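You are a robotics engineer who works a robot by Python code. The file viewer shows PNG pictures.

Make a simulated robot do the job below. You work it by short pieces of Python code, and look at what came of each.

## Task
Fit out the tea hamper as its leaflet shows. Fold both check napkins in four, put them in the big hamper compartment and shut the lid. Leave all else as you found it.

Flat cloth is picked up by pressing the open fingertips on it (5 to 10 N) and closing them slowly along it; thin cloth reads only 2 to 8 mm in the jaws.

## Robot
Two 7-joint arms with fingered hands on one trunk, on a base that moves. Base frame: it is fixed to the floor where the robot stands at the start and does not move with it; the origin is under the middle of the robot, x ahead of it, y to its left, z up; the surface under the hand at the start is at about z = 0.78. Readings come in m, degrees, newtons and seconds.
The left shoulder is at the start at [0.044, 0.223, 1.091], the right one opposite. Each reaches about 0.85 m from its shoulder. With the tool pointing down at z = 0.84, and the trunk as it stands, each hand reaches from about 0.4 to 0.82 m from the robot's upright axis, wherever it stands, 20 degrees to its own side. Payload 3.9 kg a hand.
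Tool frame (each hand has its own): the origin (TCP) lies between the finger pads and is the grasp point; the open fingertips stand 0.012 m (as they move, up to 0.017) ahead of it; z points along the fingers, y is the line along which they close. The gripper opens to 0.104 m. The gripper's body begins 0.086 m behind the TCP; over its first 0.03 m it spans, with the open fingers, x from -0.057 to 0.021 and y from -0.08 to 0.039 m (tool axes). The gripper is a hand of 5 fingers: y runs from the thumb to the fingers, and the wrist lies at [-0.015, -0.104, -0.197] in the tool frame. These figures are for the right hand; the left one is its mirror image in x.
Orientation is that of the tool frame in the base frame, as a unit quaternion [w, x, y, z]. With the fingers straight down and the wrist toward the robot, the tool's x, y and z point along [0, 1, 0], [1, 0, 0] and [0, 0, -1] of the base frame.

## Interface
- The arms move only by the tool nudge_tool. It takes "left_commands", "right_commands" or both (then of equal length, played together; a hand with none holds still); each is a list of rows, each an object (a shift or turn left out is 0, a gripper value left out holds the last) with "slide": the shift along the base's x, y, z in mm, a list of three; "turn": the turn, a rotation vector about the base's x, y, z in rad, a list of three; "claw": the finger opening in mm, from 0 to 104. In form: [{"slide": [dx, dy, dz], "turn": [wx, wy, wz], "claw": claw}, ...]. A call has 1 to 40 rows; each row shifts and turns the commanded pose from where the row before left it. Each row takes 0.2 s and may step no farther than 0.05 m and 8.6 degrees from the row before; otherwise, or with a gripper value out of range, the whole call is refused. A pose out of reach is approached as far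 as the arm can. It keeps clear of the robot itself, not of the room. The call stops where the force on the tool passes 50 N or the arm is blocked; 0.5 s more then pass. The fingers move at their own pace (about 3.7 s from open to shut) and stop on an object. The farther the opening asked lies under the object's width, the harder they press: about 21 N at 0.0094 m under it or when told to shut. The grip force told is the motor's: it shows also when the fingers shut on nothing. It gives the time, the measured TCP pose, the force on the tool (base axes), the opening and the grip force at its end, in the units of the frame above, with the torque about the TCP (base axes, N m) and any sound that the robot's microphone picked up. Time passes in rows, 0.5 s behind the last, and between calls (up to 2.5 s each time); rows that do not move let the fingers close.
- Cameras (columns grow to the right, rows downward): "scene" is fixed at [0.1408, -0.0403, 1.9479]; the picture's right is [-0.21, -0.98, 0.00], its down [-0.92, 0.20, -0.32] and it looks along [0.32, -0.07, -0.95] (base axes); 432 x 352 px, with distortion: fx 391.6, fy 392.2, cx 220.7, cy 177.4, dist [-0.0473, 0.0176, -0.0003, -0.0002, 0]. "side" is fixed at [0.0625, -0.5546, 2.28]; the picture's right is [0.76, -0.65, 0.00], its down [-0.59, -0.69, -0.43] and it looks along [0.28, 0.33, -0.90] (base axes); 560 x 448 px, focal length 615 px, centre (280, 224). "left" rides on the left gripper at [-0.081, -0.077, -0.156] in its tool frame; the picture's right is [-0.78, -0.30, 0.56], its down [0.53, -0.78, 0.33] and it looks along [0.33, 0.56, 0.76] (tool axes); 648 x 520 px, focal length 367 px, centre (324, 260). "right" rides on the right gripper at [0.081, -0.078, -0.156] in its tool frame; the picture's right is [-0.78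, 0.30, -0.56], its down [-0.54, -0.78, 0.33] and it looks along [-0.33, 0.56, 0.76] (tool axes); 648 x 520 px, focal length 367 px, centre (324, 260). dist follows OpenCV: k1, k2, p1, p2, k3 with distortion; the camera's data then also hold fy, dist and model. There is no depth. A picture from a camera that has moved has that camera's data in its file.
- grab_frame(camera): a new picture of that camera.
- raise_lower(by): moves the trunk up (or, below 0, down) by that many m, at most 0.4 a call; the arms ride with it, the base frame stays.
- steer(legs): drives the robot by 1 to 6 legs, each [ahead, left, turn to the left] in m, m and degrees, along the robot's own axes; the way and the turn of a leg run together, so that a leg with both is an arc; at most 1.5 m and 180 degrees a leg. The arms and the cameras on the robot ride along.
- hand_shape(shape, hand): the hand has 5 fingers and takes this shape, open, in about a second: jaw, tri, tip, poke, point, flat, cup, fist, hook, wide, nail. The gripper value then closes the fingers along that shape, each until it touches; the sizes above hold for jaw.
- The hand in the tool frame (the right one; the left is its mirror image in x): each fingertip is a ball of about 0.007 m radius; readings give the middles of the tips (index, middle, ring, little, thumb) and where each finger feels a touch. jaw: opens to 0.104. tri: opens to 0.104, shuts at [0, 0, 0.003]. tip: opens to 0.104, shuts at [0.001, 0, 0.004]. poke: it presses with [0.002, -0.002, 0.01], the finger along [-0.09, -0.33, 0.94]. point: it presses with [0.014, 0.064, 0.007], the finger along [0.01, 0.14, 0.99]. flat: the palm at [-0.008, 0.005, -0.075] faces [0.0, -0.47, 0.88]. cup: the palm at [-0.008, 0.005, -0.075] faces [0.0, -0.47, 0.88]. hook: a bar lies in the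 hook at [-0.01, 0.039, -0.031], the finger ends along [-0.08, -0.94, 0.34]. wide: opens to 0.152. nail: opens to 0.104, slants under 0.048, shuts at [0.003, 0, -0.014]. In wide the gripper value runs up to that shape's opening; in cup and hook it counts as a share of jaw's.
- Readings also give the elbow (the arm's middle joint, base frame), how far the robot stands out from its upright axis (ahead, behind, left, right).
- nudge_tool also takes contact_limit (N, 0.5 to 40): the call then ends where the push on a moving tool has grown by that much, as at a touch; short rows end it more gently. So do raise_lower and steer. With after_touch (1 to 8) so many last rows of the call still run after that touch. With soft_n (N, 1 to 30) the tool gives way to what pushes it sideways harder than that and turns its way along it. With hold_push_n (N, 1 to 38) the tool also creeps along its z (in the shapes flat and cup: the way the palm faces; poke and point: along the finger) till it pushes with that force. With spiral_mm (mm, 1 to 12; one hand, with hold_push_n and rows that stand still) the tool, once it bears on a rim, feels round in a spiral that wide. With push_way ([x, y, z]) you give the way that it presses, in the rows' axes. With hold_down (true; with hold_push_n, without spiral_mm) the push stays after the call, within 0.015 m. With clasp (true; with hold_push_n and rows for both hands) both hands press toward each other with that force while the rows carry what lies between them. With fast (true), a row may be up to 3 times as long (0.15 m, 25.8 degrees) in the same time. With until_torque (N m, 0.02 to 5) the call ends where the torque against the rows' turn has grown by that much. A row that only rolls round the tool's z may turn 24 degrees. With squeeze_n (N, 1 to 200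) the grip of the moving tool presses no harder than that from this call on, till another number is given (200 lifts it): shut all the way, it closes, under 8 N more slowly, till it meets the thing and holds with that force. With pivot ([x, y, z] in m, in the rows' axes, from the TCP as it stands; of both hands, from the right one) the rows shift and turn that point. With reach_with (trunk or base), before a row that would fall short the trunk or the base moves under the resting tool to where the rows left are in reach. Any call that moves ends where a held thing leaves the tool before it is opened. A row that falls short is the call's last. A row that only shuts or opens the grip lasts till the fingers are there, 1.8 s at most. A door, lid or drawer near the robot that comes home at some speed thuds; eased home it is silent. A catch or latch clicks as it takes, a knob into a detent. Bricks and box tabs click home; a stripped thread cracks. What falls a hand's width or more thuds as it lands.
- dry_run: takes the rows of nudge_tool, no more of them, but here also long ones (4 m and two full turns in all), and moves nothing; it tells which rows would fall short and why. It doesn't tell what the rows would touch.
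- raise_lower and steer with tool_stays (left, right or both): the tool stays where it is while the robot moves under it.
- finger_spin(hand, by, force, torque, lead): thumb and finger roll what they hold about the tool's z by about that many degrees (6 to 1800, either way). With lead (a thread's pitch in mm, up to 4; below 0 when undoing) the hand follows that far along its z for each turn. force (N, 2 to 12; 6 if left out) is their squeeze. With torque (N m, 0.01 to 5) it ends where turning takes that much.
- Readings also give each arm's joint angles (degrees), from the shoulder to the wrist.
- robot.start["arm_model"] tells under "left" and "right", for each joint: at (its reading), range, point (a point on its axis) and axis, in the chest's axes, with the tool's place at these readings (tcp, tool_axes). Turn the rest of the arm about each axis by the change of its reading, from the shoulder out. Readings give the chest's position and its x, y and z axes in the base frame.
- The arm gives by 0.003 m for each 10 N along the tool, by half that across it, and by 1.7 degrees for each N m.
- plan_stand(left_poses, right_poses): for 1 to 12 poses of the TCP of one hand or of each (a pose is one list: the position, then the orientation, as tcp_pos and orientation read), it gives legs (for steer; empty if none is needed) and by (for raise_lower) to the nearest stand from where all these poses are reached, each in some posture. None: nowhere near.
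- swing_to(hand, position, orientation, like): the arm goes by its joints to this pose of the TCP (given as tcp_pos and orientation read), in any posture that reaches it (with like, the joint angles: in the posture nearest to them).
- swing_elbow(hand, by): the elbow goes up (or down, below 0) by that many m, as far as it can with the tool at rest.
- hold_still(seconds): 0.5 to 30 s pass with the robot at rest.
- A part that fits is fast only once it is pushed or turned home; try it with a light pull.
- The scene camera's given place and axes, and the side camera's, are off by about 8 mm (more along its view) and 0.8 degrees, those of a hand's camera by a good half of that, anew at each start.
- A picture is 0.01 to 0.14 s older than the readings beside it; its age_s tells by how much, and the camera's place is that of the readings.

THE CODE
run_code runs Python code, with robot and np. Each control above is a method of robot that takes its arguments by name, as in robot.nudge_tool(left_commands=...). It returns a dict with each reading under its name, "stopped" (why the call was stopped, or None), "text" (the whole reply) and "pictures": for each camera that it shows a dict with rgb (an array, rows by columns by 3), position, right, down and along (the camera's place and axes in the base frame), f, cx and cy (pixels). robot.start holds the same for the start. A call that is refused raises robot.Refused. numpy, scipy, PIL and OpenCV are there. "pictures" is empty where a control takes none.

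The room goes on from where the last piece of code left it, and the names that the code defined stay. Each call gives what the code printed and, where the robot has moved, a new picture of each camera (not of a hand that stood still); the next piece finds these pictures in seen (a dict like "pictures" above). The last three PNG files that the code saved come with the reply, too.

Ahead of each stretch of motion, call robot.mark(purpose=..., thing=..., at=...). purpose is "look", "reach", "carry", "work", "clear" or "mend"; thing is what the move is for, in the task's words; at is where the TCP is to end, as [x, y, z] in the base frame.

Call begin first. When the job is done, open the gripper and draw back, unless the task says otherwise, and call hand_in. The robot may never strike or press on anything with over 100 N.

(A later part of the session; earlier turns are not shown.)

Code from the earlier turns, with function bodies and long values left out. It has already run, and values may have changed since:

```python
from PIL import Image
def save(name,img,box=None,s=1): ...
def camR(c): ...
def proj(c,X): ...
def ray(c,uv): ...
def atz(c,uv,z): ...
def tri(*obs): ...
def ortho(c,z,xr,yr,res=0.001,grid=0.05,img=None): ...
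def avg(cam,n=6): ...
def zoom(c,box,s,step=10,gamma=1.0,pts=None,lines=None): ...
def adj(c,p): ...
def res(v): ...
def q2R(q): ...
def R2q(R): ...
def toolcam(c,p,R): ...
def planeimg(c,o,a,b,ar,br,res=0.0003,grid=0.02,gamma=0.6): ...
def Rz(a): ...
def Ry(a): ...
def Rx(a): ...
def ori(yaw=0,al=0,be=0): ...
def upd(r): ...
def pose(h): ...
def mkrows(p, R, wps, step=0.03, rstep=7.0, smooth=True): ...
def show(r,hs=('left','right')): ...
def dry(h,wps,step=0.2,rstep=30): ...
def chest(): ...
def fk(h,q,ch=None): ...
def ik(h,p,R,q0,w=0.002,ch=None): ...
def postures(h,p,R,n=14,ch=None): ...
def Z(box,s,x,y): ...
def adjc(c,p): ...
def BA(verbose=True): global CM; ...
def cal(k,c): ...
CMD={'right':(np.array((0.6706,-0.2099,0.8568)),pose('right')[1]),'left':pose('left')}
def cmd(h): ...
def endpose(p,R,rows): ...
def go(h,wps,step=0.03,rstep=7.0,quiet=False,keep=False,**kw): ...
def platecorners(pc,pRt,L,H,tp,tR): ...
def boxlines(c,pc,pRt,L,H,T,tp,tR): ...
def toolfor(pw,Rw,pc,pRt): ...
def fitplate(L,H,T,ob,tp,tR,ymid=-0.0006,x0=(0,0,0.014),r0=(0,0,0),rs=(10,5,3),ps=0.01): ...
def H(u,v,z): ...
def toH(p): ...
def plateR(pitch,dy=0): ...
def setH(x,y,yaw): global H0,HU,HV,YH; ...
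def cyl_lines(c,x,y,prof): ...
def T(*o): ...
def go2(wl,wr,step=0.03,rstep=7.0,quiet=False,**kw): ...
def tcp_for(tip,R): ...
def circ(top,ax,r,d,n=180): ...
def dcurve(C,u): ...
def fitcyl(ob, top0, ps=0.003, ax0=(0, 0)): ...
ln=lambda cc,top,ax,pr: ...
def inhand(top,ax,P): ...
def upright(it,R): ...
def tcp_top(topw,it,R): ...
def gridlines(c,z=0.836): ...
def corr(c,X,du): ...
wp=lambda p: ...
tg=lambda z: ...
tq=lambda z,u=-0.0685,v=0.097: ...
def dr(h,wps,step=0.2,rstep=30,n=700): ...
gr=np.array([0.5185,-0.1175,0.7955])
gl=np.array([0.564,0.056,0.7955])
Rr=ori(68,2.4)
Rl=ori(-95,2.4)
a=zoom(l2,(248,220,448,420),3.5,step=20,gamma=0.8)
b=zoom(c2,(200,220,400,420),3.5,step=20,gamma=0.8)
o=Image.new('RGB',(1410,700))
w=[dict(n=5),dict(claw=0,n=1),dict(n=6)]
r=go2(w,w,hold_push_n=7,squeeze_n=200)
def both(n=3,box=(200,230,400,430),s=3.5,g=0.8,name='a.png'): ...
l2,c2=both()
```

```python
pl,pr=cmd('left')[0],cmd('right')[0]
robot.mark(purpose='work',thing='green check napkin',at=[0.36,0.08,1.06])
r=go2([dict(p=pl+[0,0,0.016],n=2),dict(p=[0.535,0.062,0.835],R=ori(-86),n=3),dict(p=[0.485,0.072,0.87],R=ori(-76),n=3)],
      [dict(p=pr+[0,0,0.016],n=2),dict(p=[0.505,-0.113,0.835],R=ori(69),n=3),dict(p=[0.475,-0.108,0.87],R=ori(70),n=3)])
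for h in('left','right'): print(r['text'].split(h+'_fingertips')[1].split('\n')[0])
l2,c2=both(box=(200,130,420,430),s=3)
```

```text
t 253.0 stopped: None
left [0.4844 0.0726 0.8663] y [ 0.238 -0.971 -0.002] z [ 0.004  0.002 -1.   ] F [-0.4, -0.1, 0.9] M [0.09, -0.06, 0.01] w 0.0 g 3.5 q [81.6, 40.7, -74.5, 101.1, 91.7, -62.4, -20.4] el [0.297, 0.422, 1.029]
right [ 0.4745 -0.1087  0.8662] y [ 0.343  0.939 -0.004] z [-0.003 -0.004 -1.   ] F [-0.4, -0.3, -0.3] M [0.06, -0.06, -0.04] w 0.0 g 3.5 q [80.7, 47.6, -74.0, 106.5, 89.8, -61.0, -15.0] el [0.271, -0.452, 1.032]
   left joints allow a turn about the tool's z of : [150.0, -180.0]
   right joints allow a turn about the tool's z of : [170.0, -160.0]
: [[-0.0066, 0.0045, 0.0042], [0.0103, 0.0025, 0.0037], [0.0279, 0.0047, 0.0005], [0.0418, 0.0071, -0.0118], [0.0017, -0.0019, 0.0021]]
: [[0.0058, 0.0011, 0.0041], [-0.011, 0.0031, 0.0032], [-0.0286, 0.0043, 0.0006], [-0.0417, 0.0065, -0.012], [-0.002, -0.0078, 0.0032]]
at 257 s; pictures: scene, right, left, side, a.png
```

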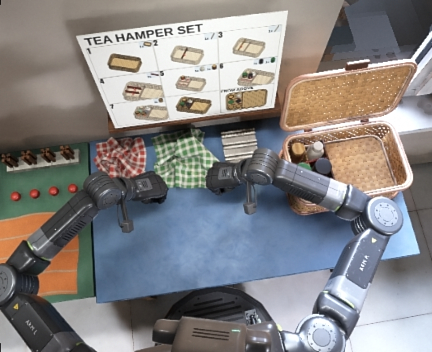

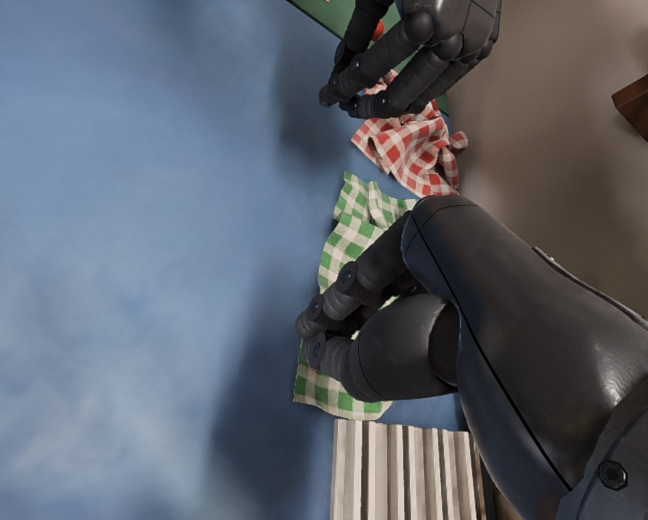

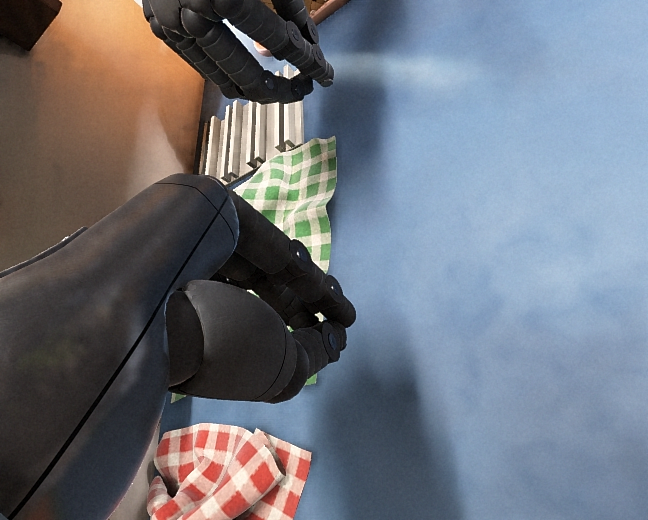

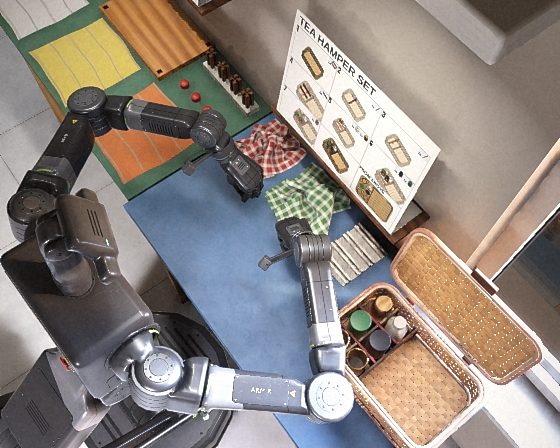

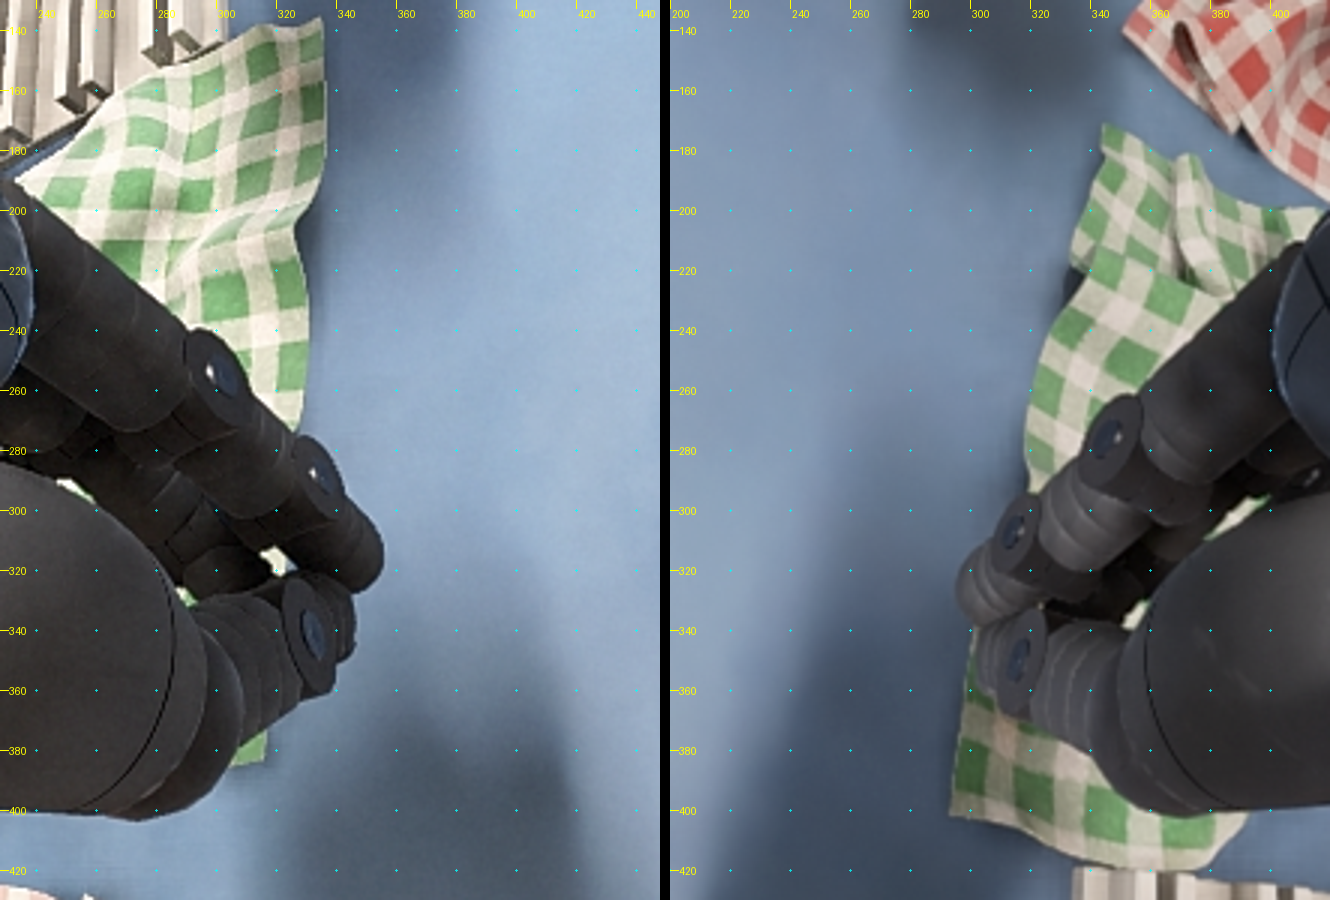

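```python
s2=cal('side',avg('side',6)); sc2=cal('scene',avg('scene',6))
xr=(0.48,0.76); yr=(-0.18,0.12)
ims=[ortho(k,0.783,xr,yr,res=0.00045,grid=0.02) for k in (l2,c2,s2,sc2)]
o=Image.new('RGB',(2*ims[0].width+10,2*ims[0].height+10))
for i,m in enumerate(ims): o.paste(m,((i%2)*(m.width+10),(i//2)*(m.height+10)))
o.save('a.png'); print(r['text'])
```

```text
clock: 253.0
left_tcp_pos: [0.4844, 0.0726, 0.8663]
left_orientation: [-0.001, 0.993, 0.12, 0.002]
left_wrist_force: [-0.4, -0.1, 0.9]
left_moment: [0.09, -0.06, 0.01]
left_width: 0.0
left_grasp_force: 3.5
left_shape: jaw
left_fingertips: [[-0.0066, 0.0045, 0.0042], [0.0103, 0.0025, 0.0037], [0.0279, 0.0047, 0.0005], [0.0418, 0.0071, -0.0118], [0.0017, -0.0019, 0.0021]]
left_joint angles: [81.6, 40.7, -74.5, 101.1, 91.7, -62.4, -20.4]
left_elbow: [0.297, 0.422, 1.029]
right_tcp_pos: [0.4745, -0.1087, 0.8662]
right_orientation: [-0.001, 0.174, 0.985, -0.002]
right_wrist_force: [-0.4, -0.3, -0.3]
right_moment: [0.06, -0.06, -0.04]
right_width: 0.0
right_grasp_force: 3.5
right_shape: jaw
right_fingertips: [[0.0058, 0.0011, 0.0041], [-0.011, 0.0031, 0.0032], [-0.0286, 0.0043, 0.0006], [-0.0417, 0.0065, -0.012], [-0.002, -0.0078, 0.0032]]
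right_joint angles: [80.7, 47.6, -74.0, 106.5, 89.8, -61.0, -15.0]
right_elbow: [0.271, -0.452, 1.032]
left joints allow a turn about the tool's z of: [150.0, -180.0]
right joints allow a turn about the tool's z of: [170.0, -160.0]
trunk travel left (down, up): [-0.212, 0.18]
robot x, y, heading: [-0.0006, -0.0012, -0.1]
stands out: [0.55, 0.41, 0.5, 0.52]
chest position: [0.0054, -0.0002, 1.0957]
chest axes: [[0.9931, 0.0, -0.1175], [0.0, 1.0, 0.0002], [0.1175, -0.0002, 0.9931]]
at 264 s; pictures: a.png
```

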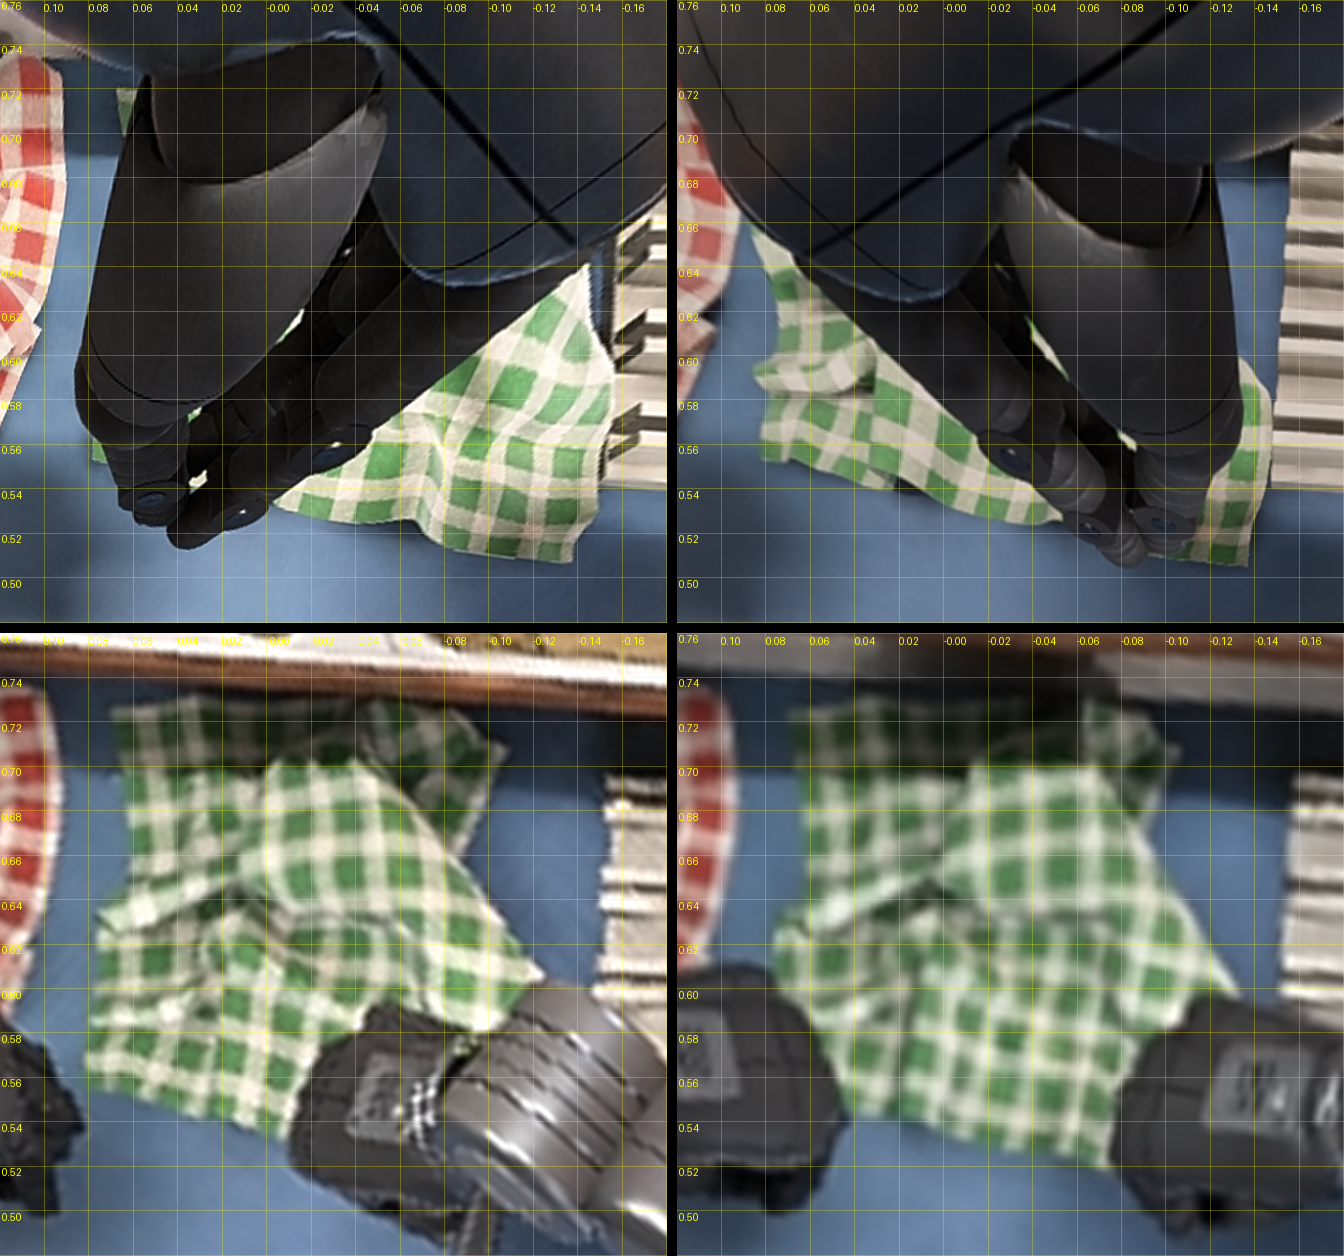

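```python
CMD['right']=pose('right'); CMD['left']=pose('left')
gr=np.array([0.5445,-0.1070,0.7955]); gl=np.array([0.5765,0.0420,0.7955]); Rr=ori(38,1.5); Rl=ori(-60,1.8)
robot.mark(purpose='mend',thing='green check napkin',at=[float(x) for x in gr])
r=go2([dict(p=gl+[-0.012,0.006,0.035],R=Rl,claw=48,n=6),dict(p=gl+[0,0,0.010],n=3),dict(p=gl,n=2)],
      [dict(p=gr+[-0.010,-0.003,0.035],R=Rr,claw=56,n=6),dict(p=gr+[0,0,0.010],n=3),dict(p=gr,n=2)])
for h in('left','right'): print(r['text'].split(h+'_fingertips')[1].split('\n')[0])
l2,c2=both(box=(190,220,410,450),s=3)
```

```text
t 267.6 stopped: None
left [0.5764 0.0419 0.7952] y [ 0.504 -0.863  0.029] z [ 0.01  -0.028 -1.   ] F [-0.5, -0.5, 0.7] M [0.11, -0.06, 0.05] w 0.0482 g 0.2 q [77.5, 29.1, -77.8, 81.1, 81.0, -51.7, -12.2] el [0.324, 0.366, 0.998]
right [ 0.5438 -0.1063  0.7949] y [0.787 0.616 0.026] z [ 0.019  0.017 -1.   ] F [-0.1, 0.0, -0.2] M [0.01, -0.02, 0.0] w 0.0563 g 0.1 q [74.9, 42.1, -78.6, 100.4, 59.2, -53.3, 23.7] el [0.283, -0.428, 1.0]
   left joints allow a turn about the tool's z of : [70.0, -170.0]
   right joints allow a turn about the tool's z of : [160.0, -170.0]
: [[-0.0064, 0.0311, 0.0044], [0.0106, 0.031, 0.0034], [0.028, 0.0317, 0.0011], [0.0426, 0.0331, -0.0121], [-0.0004, -0.0322, 0.0031]]
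: [[0.0066, 0.0346, 0.0038], [-0.0114, 0.035, 0.0035], [-0.0275, 0.0352, -0.0005], [-0.0437, 0.0381, -0.0123], [-0.0004, -0.0365, 0.0028]]
at 268 s; pictures: scene, right, left, side, a.png
```

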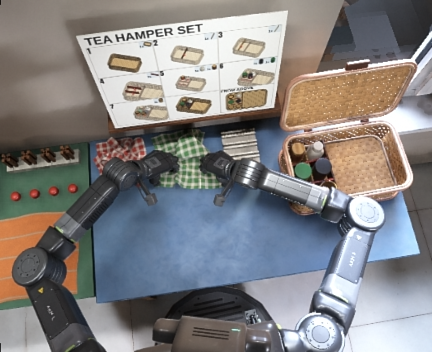

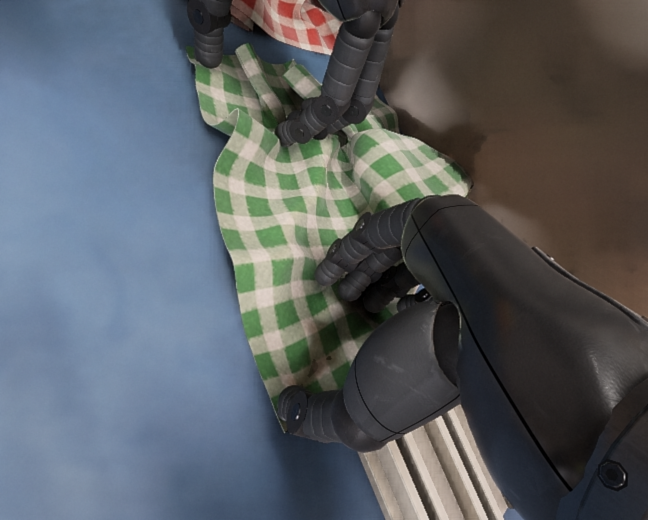

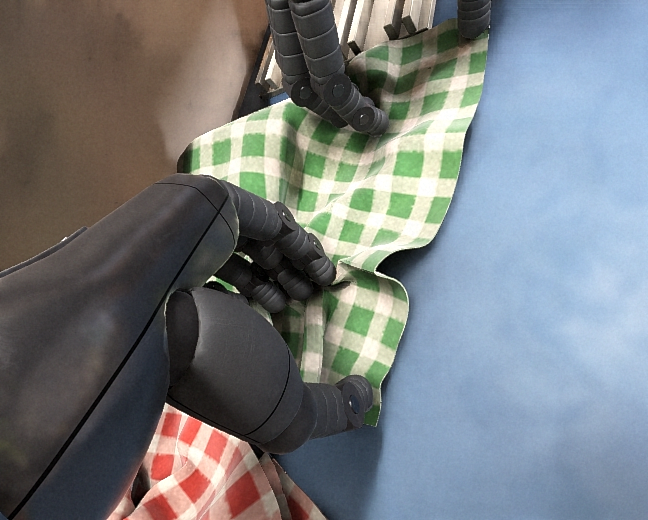

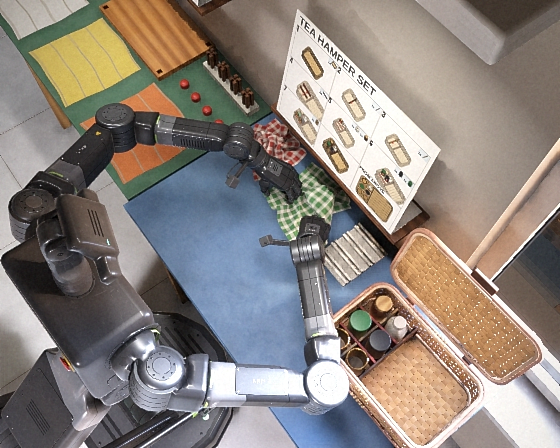

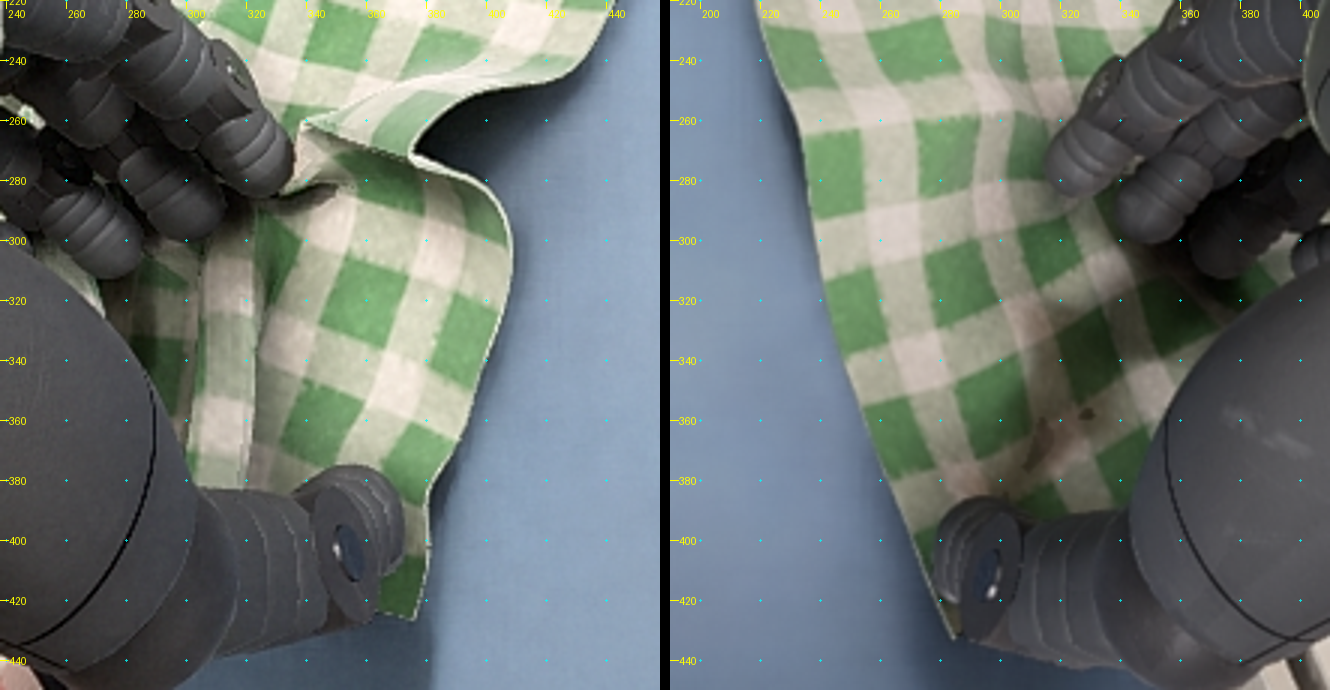

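```python
robot.mark(purpose='work',thing='green check napkin',at=[0.5445,-0.107,0.792])
def shut(a,b,st=4): return [dict(claw=float(x),n=1) for x in np.arange(a-st,b-0.1,-st)]
wl=[dict(n=5)]+[dict(claw=float(x),n=1) for x in np.linspace(48,16,10)[1:]]
wr=[dict(n=5)]+[dict(claw=float(x),n=1) for x in np.linspace(56,16,10)[1:]]
r=go2(wl,wr,hold_push_n=7,squeeze_n=200)
for h in('left','right'): print(r['text'].split(h+'_fingertips')[1].split('\n')[0])
l2,c2=both(n=2,box=(190,220,410,450),s=3)
```

```text
t 273.3 stopped: None
left [0.5776 0.0397 0.7927] y [ 0.502 -0.864  0.036] z [ 0.013 -0.034 -0.999] F [0.7, -1.5, 9.5] M [0.1, 0.06, 0.0] w 0.0146 g 0.0 q [77.0, 28.6, -77.6, 80.3, 80.8, -51.3, -12.8] el [0.325, 0.363, 0.995]
right [ 0.5452 -0.1062  0.7903] y [0.787 0.616 0.033] z [ 0.026  0.021 -0.999] F [1.1, 0.5, 5.8] M [0.11, -0.11, 0.01] w 0.0166 g 5.3 q [74.2, 41.8, -78.5, 99.7, 58.6, -52.4, 23.3] el [0.283, -0.427, 0.996]
   left_mean force : [0.0, -0.45, 6.49]
   left_touch : [None, None, None, None, [-0.0038, -0.0181, 0.0123]]
   right_mean force : [0.22, 0.39, 6.2]
   left joints allow a turn about the tool's z of : [70.0, -170.0]
   right joints allow a turn about the tool's z of : [160.0, -160.0]
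: [[-0.0069, 0.015, 0.0052], [0.0107, 0.0152, 0.0043], [0.027, 0.0165, 0.0009], [0.0411, 0.0184, -0.0127], [0.0003, -0.0153, 0.0033]]
: [[0.0058, 0.0131, 0.0025], [-0.0107, 0.0139, 0.0026], [-0.0278, 0.0135, -0.0008], [-0.0439, 0.0154, -0.0121], [0.0012, -0.0031, -0.0013]]
at 274 s; pictures: scene, right, left, side, a.png
```

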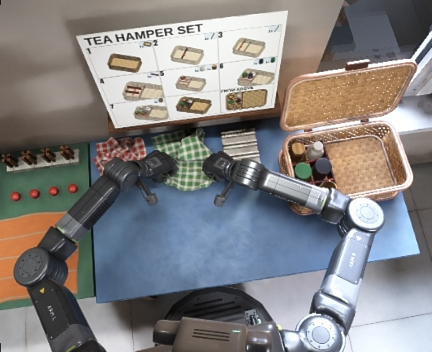

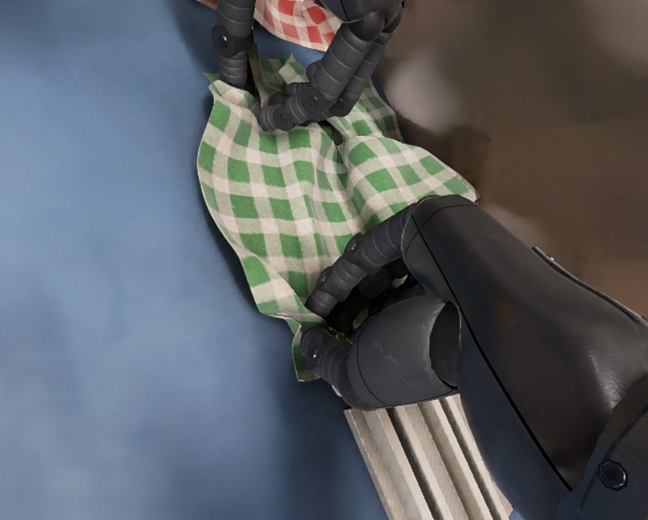

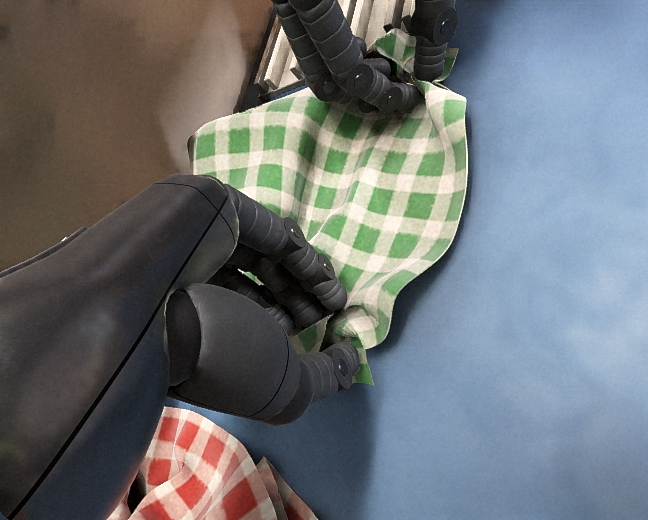

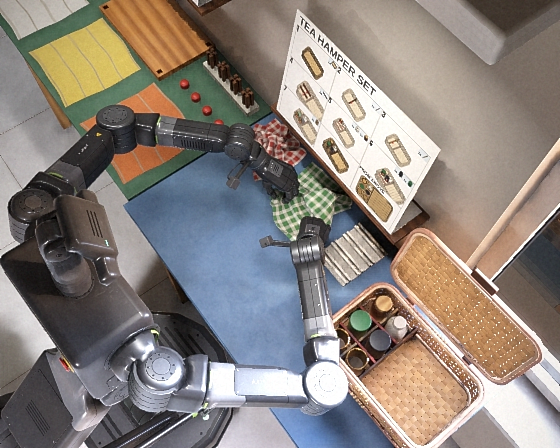

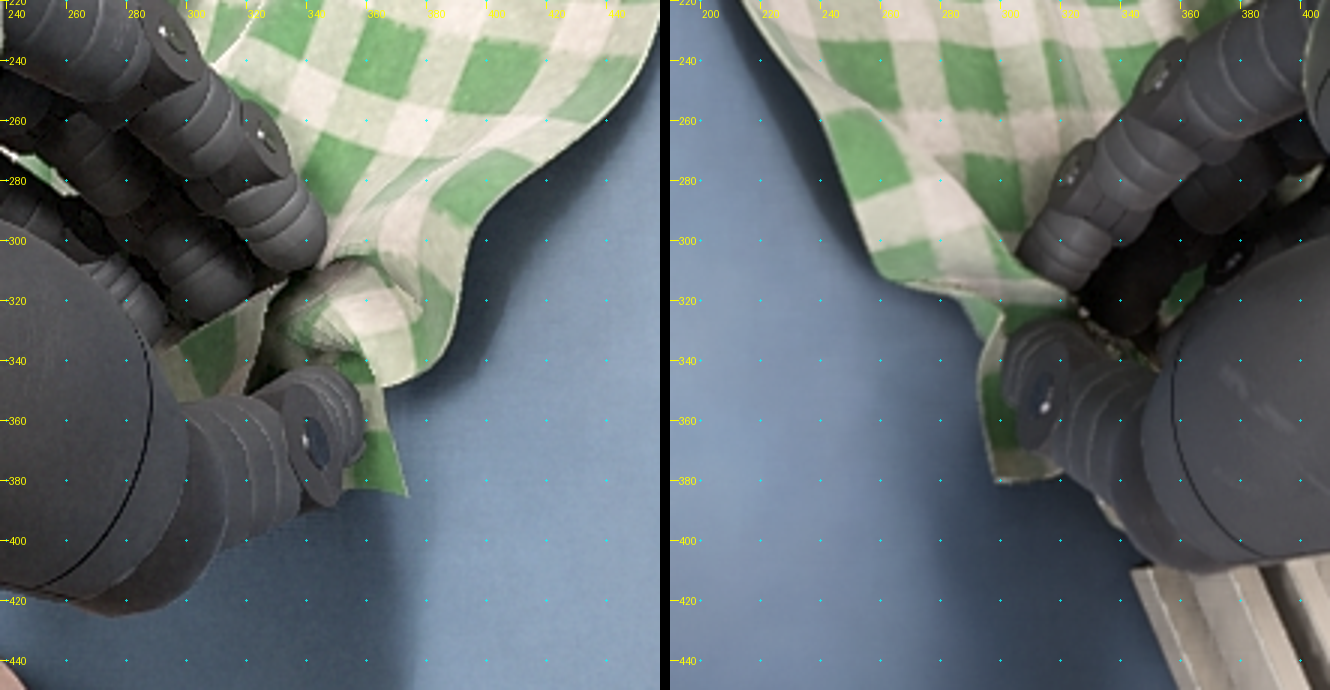

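```python
w=[dict(claw=12,n=1),dict(claw=0,n=1),dict(n=5)]
r=go2(w,w,hold_push_n=6)
for h in('left','right'): print(r['text'].split(h+'_fingertips')[1].split('\n')[0])
l2,c2=both(n=2,box=(190,220,410,450),s=3)
```

```text
t 276.3 stopped: None
left [0.5764 0.0413 0.7914] y [ 0.502 -0.864  0.036] z [ 0.013 -0.034 -0.999] F [-0.5, 0.0, 6.0] M [-0.01, -0.03, 0.01] w 0.0055 g 20.8 q [76.8, 28.9, -77.5, 80.5, 80.8, -51.3, -12.9] el [0.323, 0.364, 0.994]
right [ 0.5445 -0.1056  0.7911] y [0.787 0.616 0.033] z [ 0.026  0.021 -0.999] F [-0.3, -0.4, 6.8] M [0.12, -0.04, 0.01] w 0.0087 g 21.1 q [74.2, 41.9, -78.4, 99.8, 58.6, -52.5, 23.5] el [0.283, -0.427, 0.996]
   left_mean force : [-0.08, -0.37, 5.63]
   right_mean force : [0.14, 0.12, 5.92]
   left joints allow a turn about the tool's z of : [70.0, -170.0]
   right joints allow a turn about the tool's z of : [160.0, -170.0]
: [[-0.0054, 0.0095, 0.0027], [0.011, 0.0067, 0.0032], [0.0271, 0.0045, 0.0009], [0.0427, 0.0064, -0.0114], [-0.0011, 0.0031, -0.002]]
: [[0.0058, 0.0115, 0.0025], [-0.0109, 0.0091, 0.0018], [-0.0268, 0.0086, 0.0002], [-0.0429, 0.0103, -0.012], [0.0008, 0.0009, -0.0012]]
at 276 s; pictures: scene, right, left, side, a.png
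```

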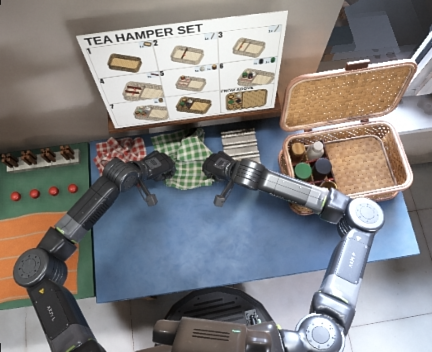

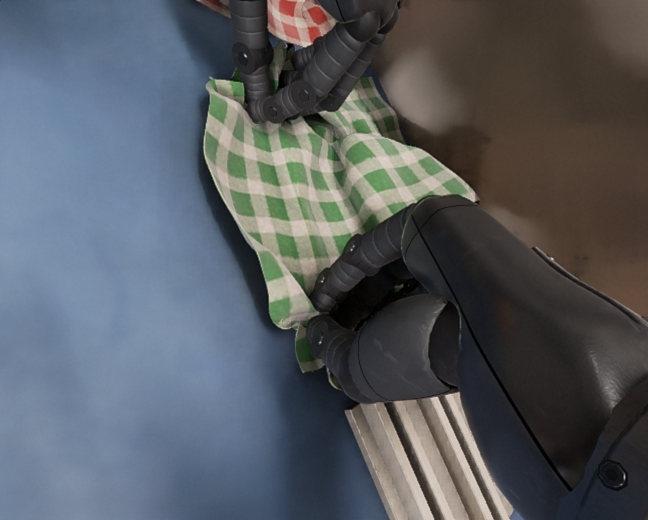

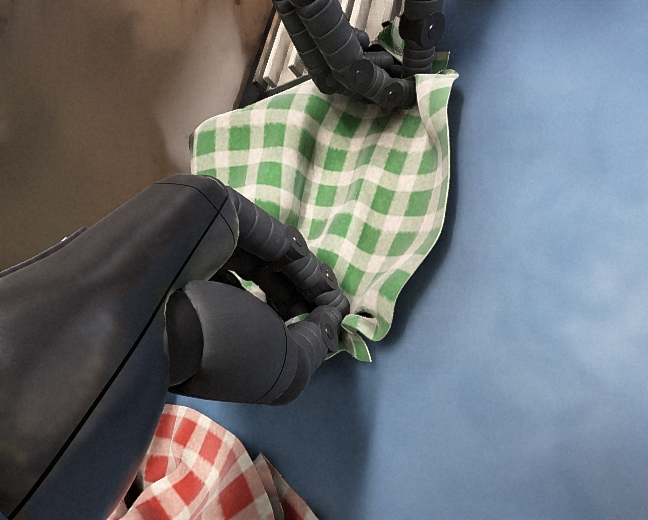

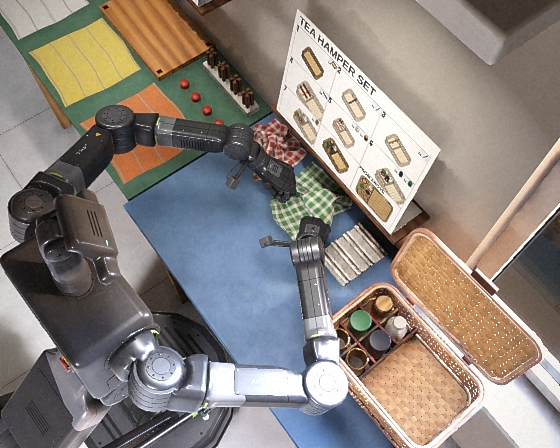

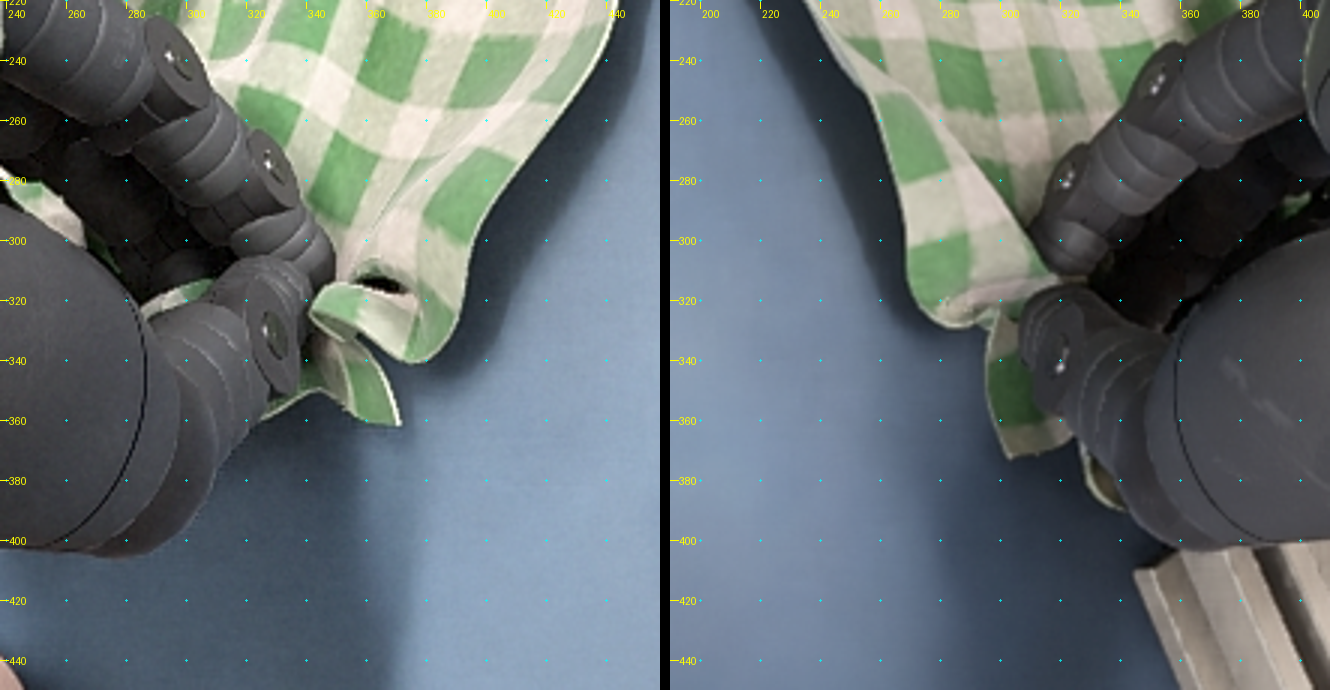

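```python
pl,pr=cmd('left')[0],cmd('right')[0]
robot.mark(purpose='work',thing='green check napkin',at=[0.37,0.07,1.05])
r=go2([dict(p=pl+[0,0,0.018],n=3,claw=0),dict(p=pl+[-0.015,0.002,0.045],R=ori(-56),n=3)],
      [dict(p=pr+[0,0,0.018],n=3,claw=0),dict(p=pr+[-0.008,0.003,0.045],R=ori(40),n=3)])
for h in('left','right'): print(r['text'].split(h+'_fingertips')[1].split('\n')[0])
```

```text
t 278.0 stopped: None
left [0.5611 0.0438 0.8328] y [ 0.558 -0.83  -0.002] z [-0.001  0.002 -1.   ] F [-0.1, -0.3, 0.7] M [0.08, 0.01, 0.01] w 0.0014 g 20.6 q [81.0, 31.1, -77.3, 88.1, 77.0, -56.9, -1.2] el [0.325, 0.375, 1.016]
right [ 0.5359 -0.1041  0.8326] y [ 0.765  0.644 -0.011] z [-0.008 -0.007 -1.   ] F [-0.2, -0.3, -0.6] M [0.07, -0.03, 0.0] w 0.0064 g 21.6 q [78.8, 42.0, -76.7, 102.2, 64.8, -59.3, 21.1] el [0.289, -0.428, 1.017]
   left joints allow a turn about the tool's z of : [90.0, -180.0]
   right joints allow a turn about the tool's z of : [160.0, -170.0]
: [[-0.0056, 0.0094, 0.0037], [0.011, 0.0068, 0.0043], [0.0272, 0.0032, 0.001], [0.0431, 0.0042, -0.0117], [-0.0006, 0.0035, -0.0011]]
: [[0.0062, 0.0126, 0.0041], [-0.0109, 0.0082, 0.0033], [-0.0277, 0.0066, 0.0002], [-0.043, 0.0088, -0.0122], [0.0008, 0.0009, -0.0012]]
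at 278 s; pictures: scene, right, left, side
```

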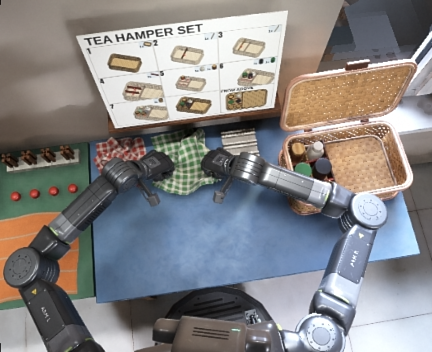

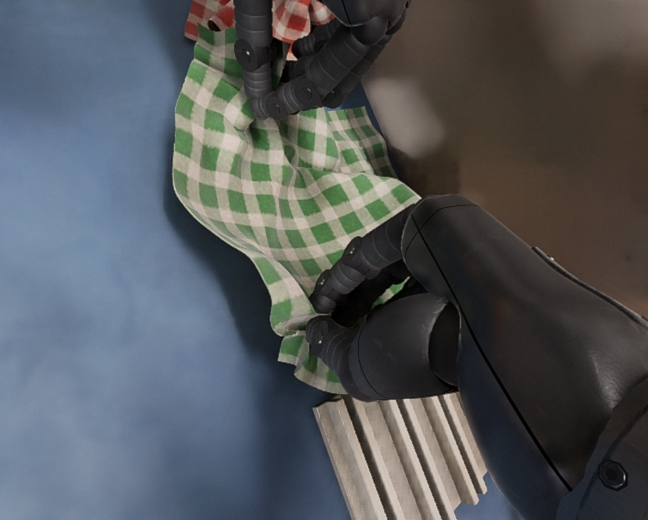

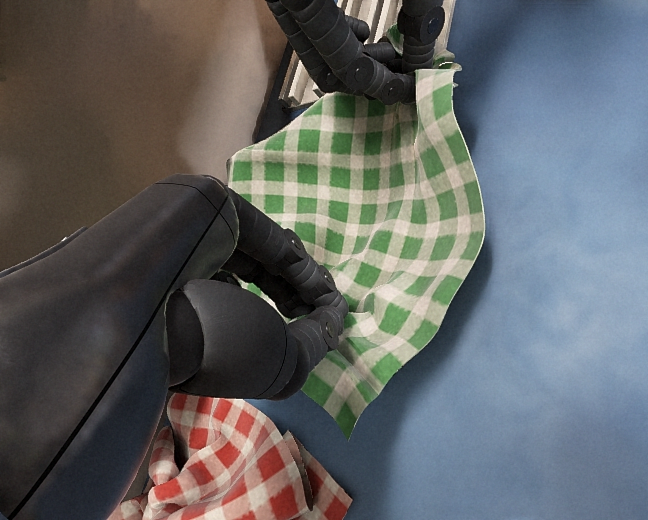

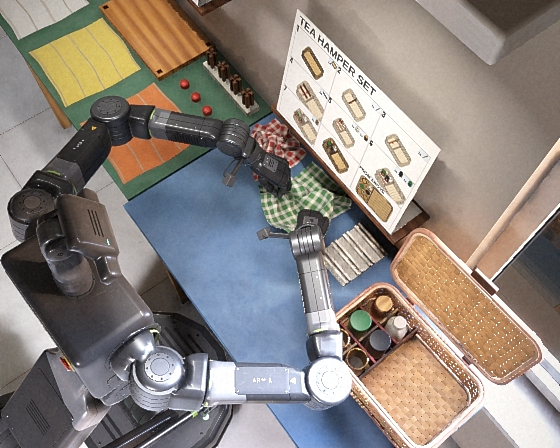

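```python
l2,c2=both(n=2,box=(160,160,420,460),s=2.6)
def dr2(wl,wr,step=0.2,rstep=30):
    a=mkrows(*pose('left'),wl,step,rstep); b=mkrows(*pose('right'),wr,step,rstep); n=max(len(a),len(b)); z={'slide':[0,0,0]}
    a+=[z]*(n-len(a)); b+=[z]*(n-len(b)); r=robot.dry_run(left_commands=a,right_commands=b)
    print(n,'\n'.join(l for l in r['text'].split('\n') if 'fingertips' not in l)); return r
def pair(path,yc,hw,Rl,Rr,dx=0):
    return [dict(p=[x+dx,yc+hw,z],R=Rl,n=n) for x,z,n in path],[dict(p=[x-dx,yc-hw,z],R=Rr,n=n) for x,z,n in path]
r=dr2(*pair([(0.45,0.92,2),(0.36,1.03,2),(0.33,1.03,1),(0.40,0.96,2),(0.53,0.84,2),(0.46,0.88,2),(0.38,0.83,2),(0.365,0.797,1)],-0.03,0.074,ori(-50),ori(48)))
```

```text
14 every row is in reach
at 278 s; pictures: scene, side, a.png
```

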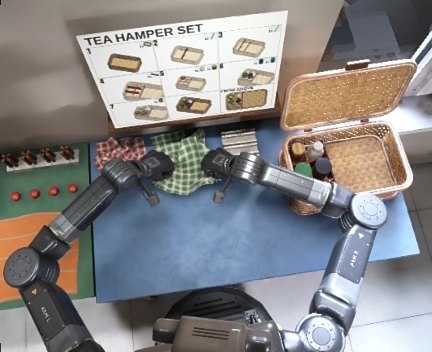

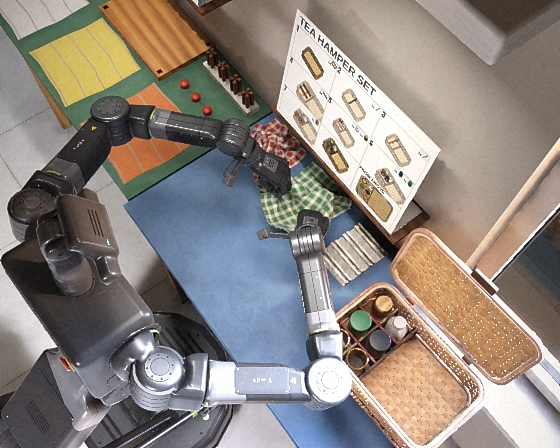

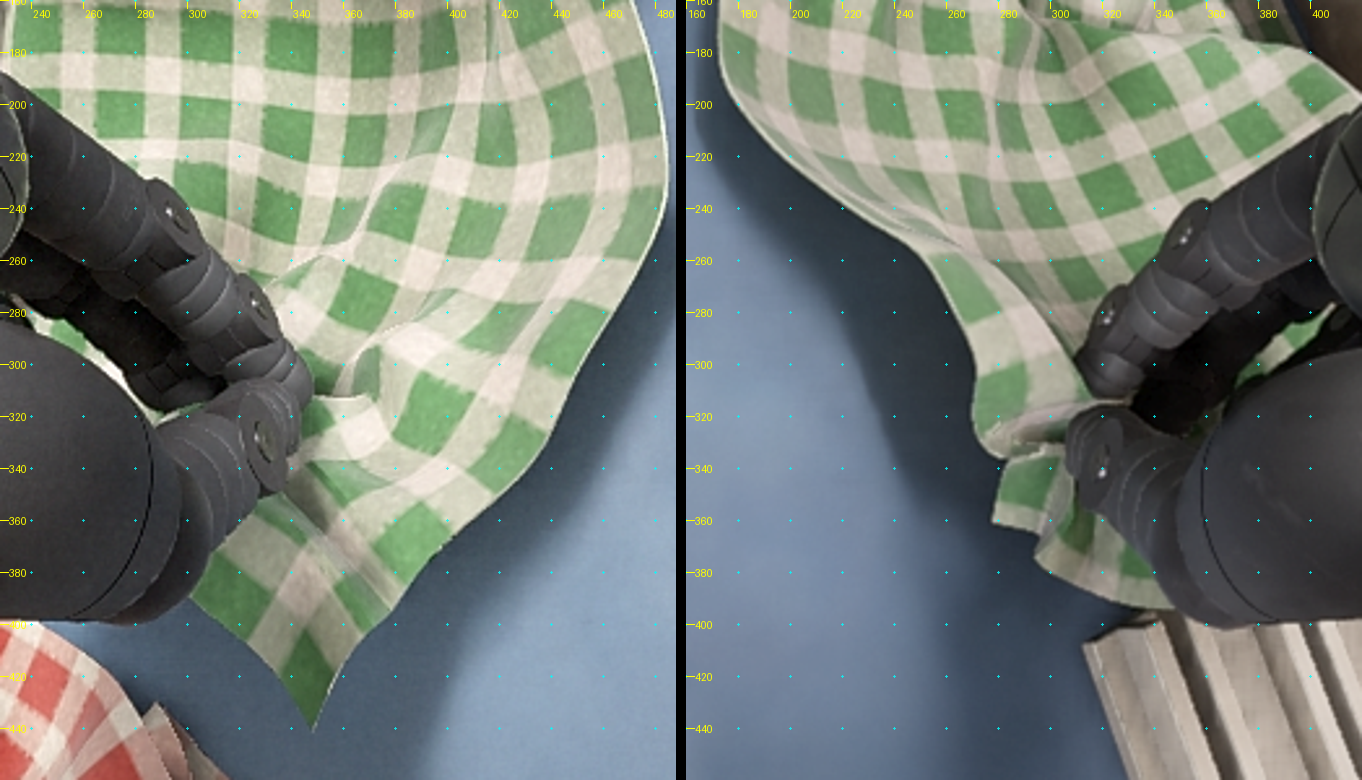

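```python
Rl=ori(-47); Rr=ori(49); yc=-0.03; hw=0.0735
wl,wr=pair([(0.50,0.865,3),(0.43,0.935,4),(0.375,1.00,4),(0.345,1.03,3)],yc,hw,Rl,Rr)
r=go2(wl,wr)
```

```text
t 281.6 stopped: None
left [0.3454 0.0443 1.0264] y [ 0.683 -0.73  -0.006] z [-0.004  0.005 -1.   ] F [-0.2, 0.3, 0.9] M [0.01, 0.0, 0.0] w 0.0014 g 20.8 q [102.4, 39.1, -64.7, 132.5, 85.8, -83.4, 48.2] el [0.307, 0.416, 1.126]
right [ 0.3447 -0.104   1.0262] y [ 0.654  0.756 -0.007] z [-0.006 -0.004 -1.   ] F [0.2, 0.1, -0.3] M [0.01, 0.03, -0.01] w 0.0035 g 21.4 q [100.1, 52.3, -61.4, 134.8, 92.7, -80.5, 36.2] el [0.257, -0.472, 1.114]
   left joints allow a turn about the tool's z of : [210.0, -170.0]
   right joints allow a turn about the tool's z of : [180.0, -200.0]
at 282 s; pictures: scene, right, left, side
```

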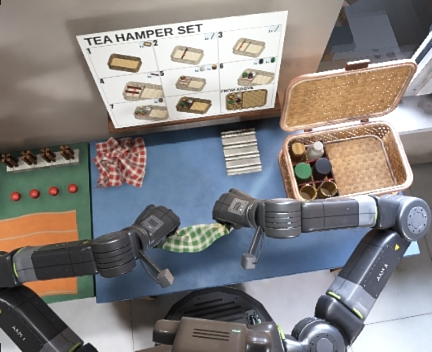

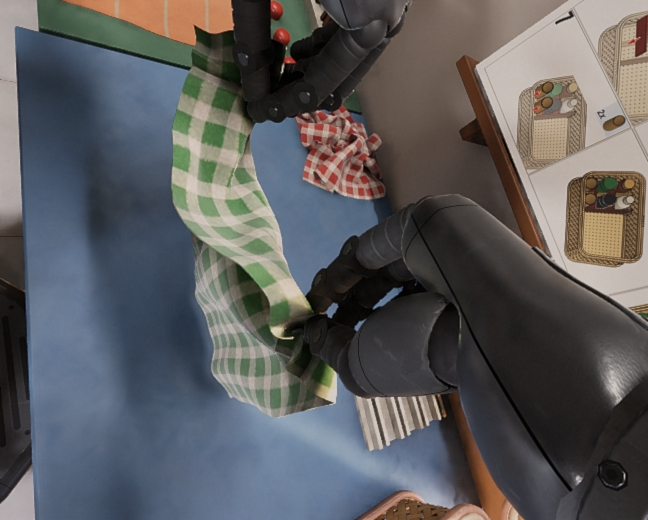

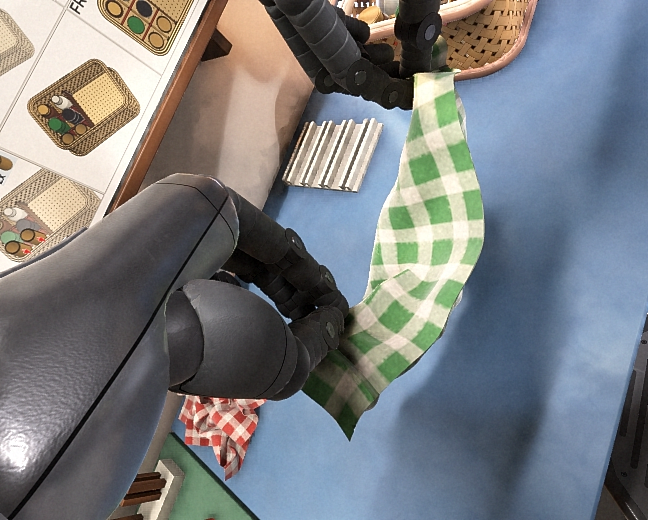

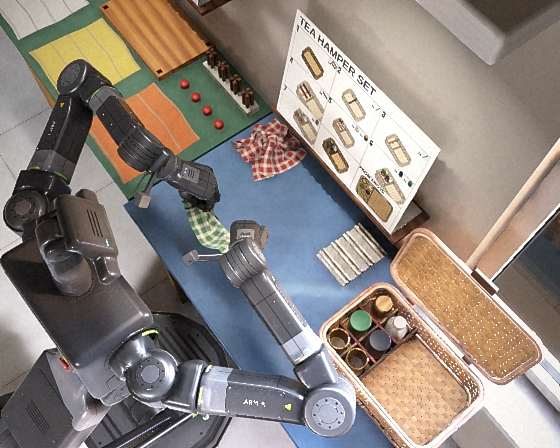

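```python
l2,c2=both(n=2,box=(150,10,380,440),s=2.4)
sc2=cal('scene',avg('scene',3)); s2=cal('side',avg('side',3))
a=zoom(sc2,(140,190,260,280),6,step=10); b=zoom(s2,(170,170,280,280),5,step=10)
o=Image.new('RGB',(1290,550)); o.paste(a,(0,0)); o.paste(b,(730,0)); o.save('b.png'); print(c2['position'],l2['position'])
```

```text
[ 0.2349 -0.1064  1.184 ] [0.246  0.0448 1.1718]
at 283 s; pictures: a.png, b.png
```

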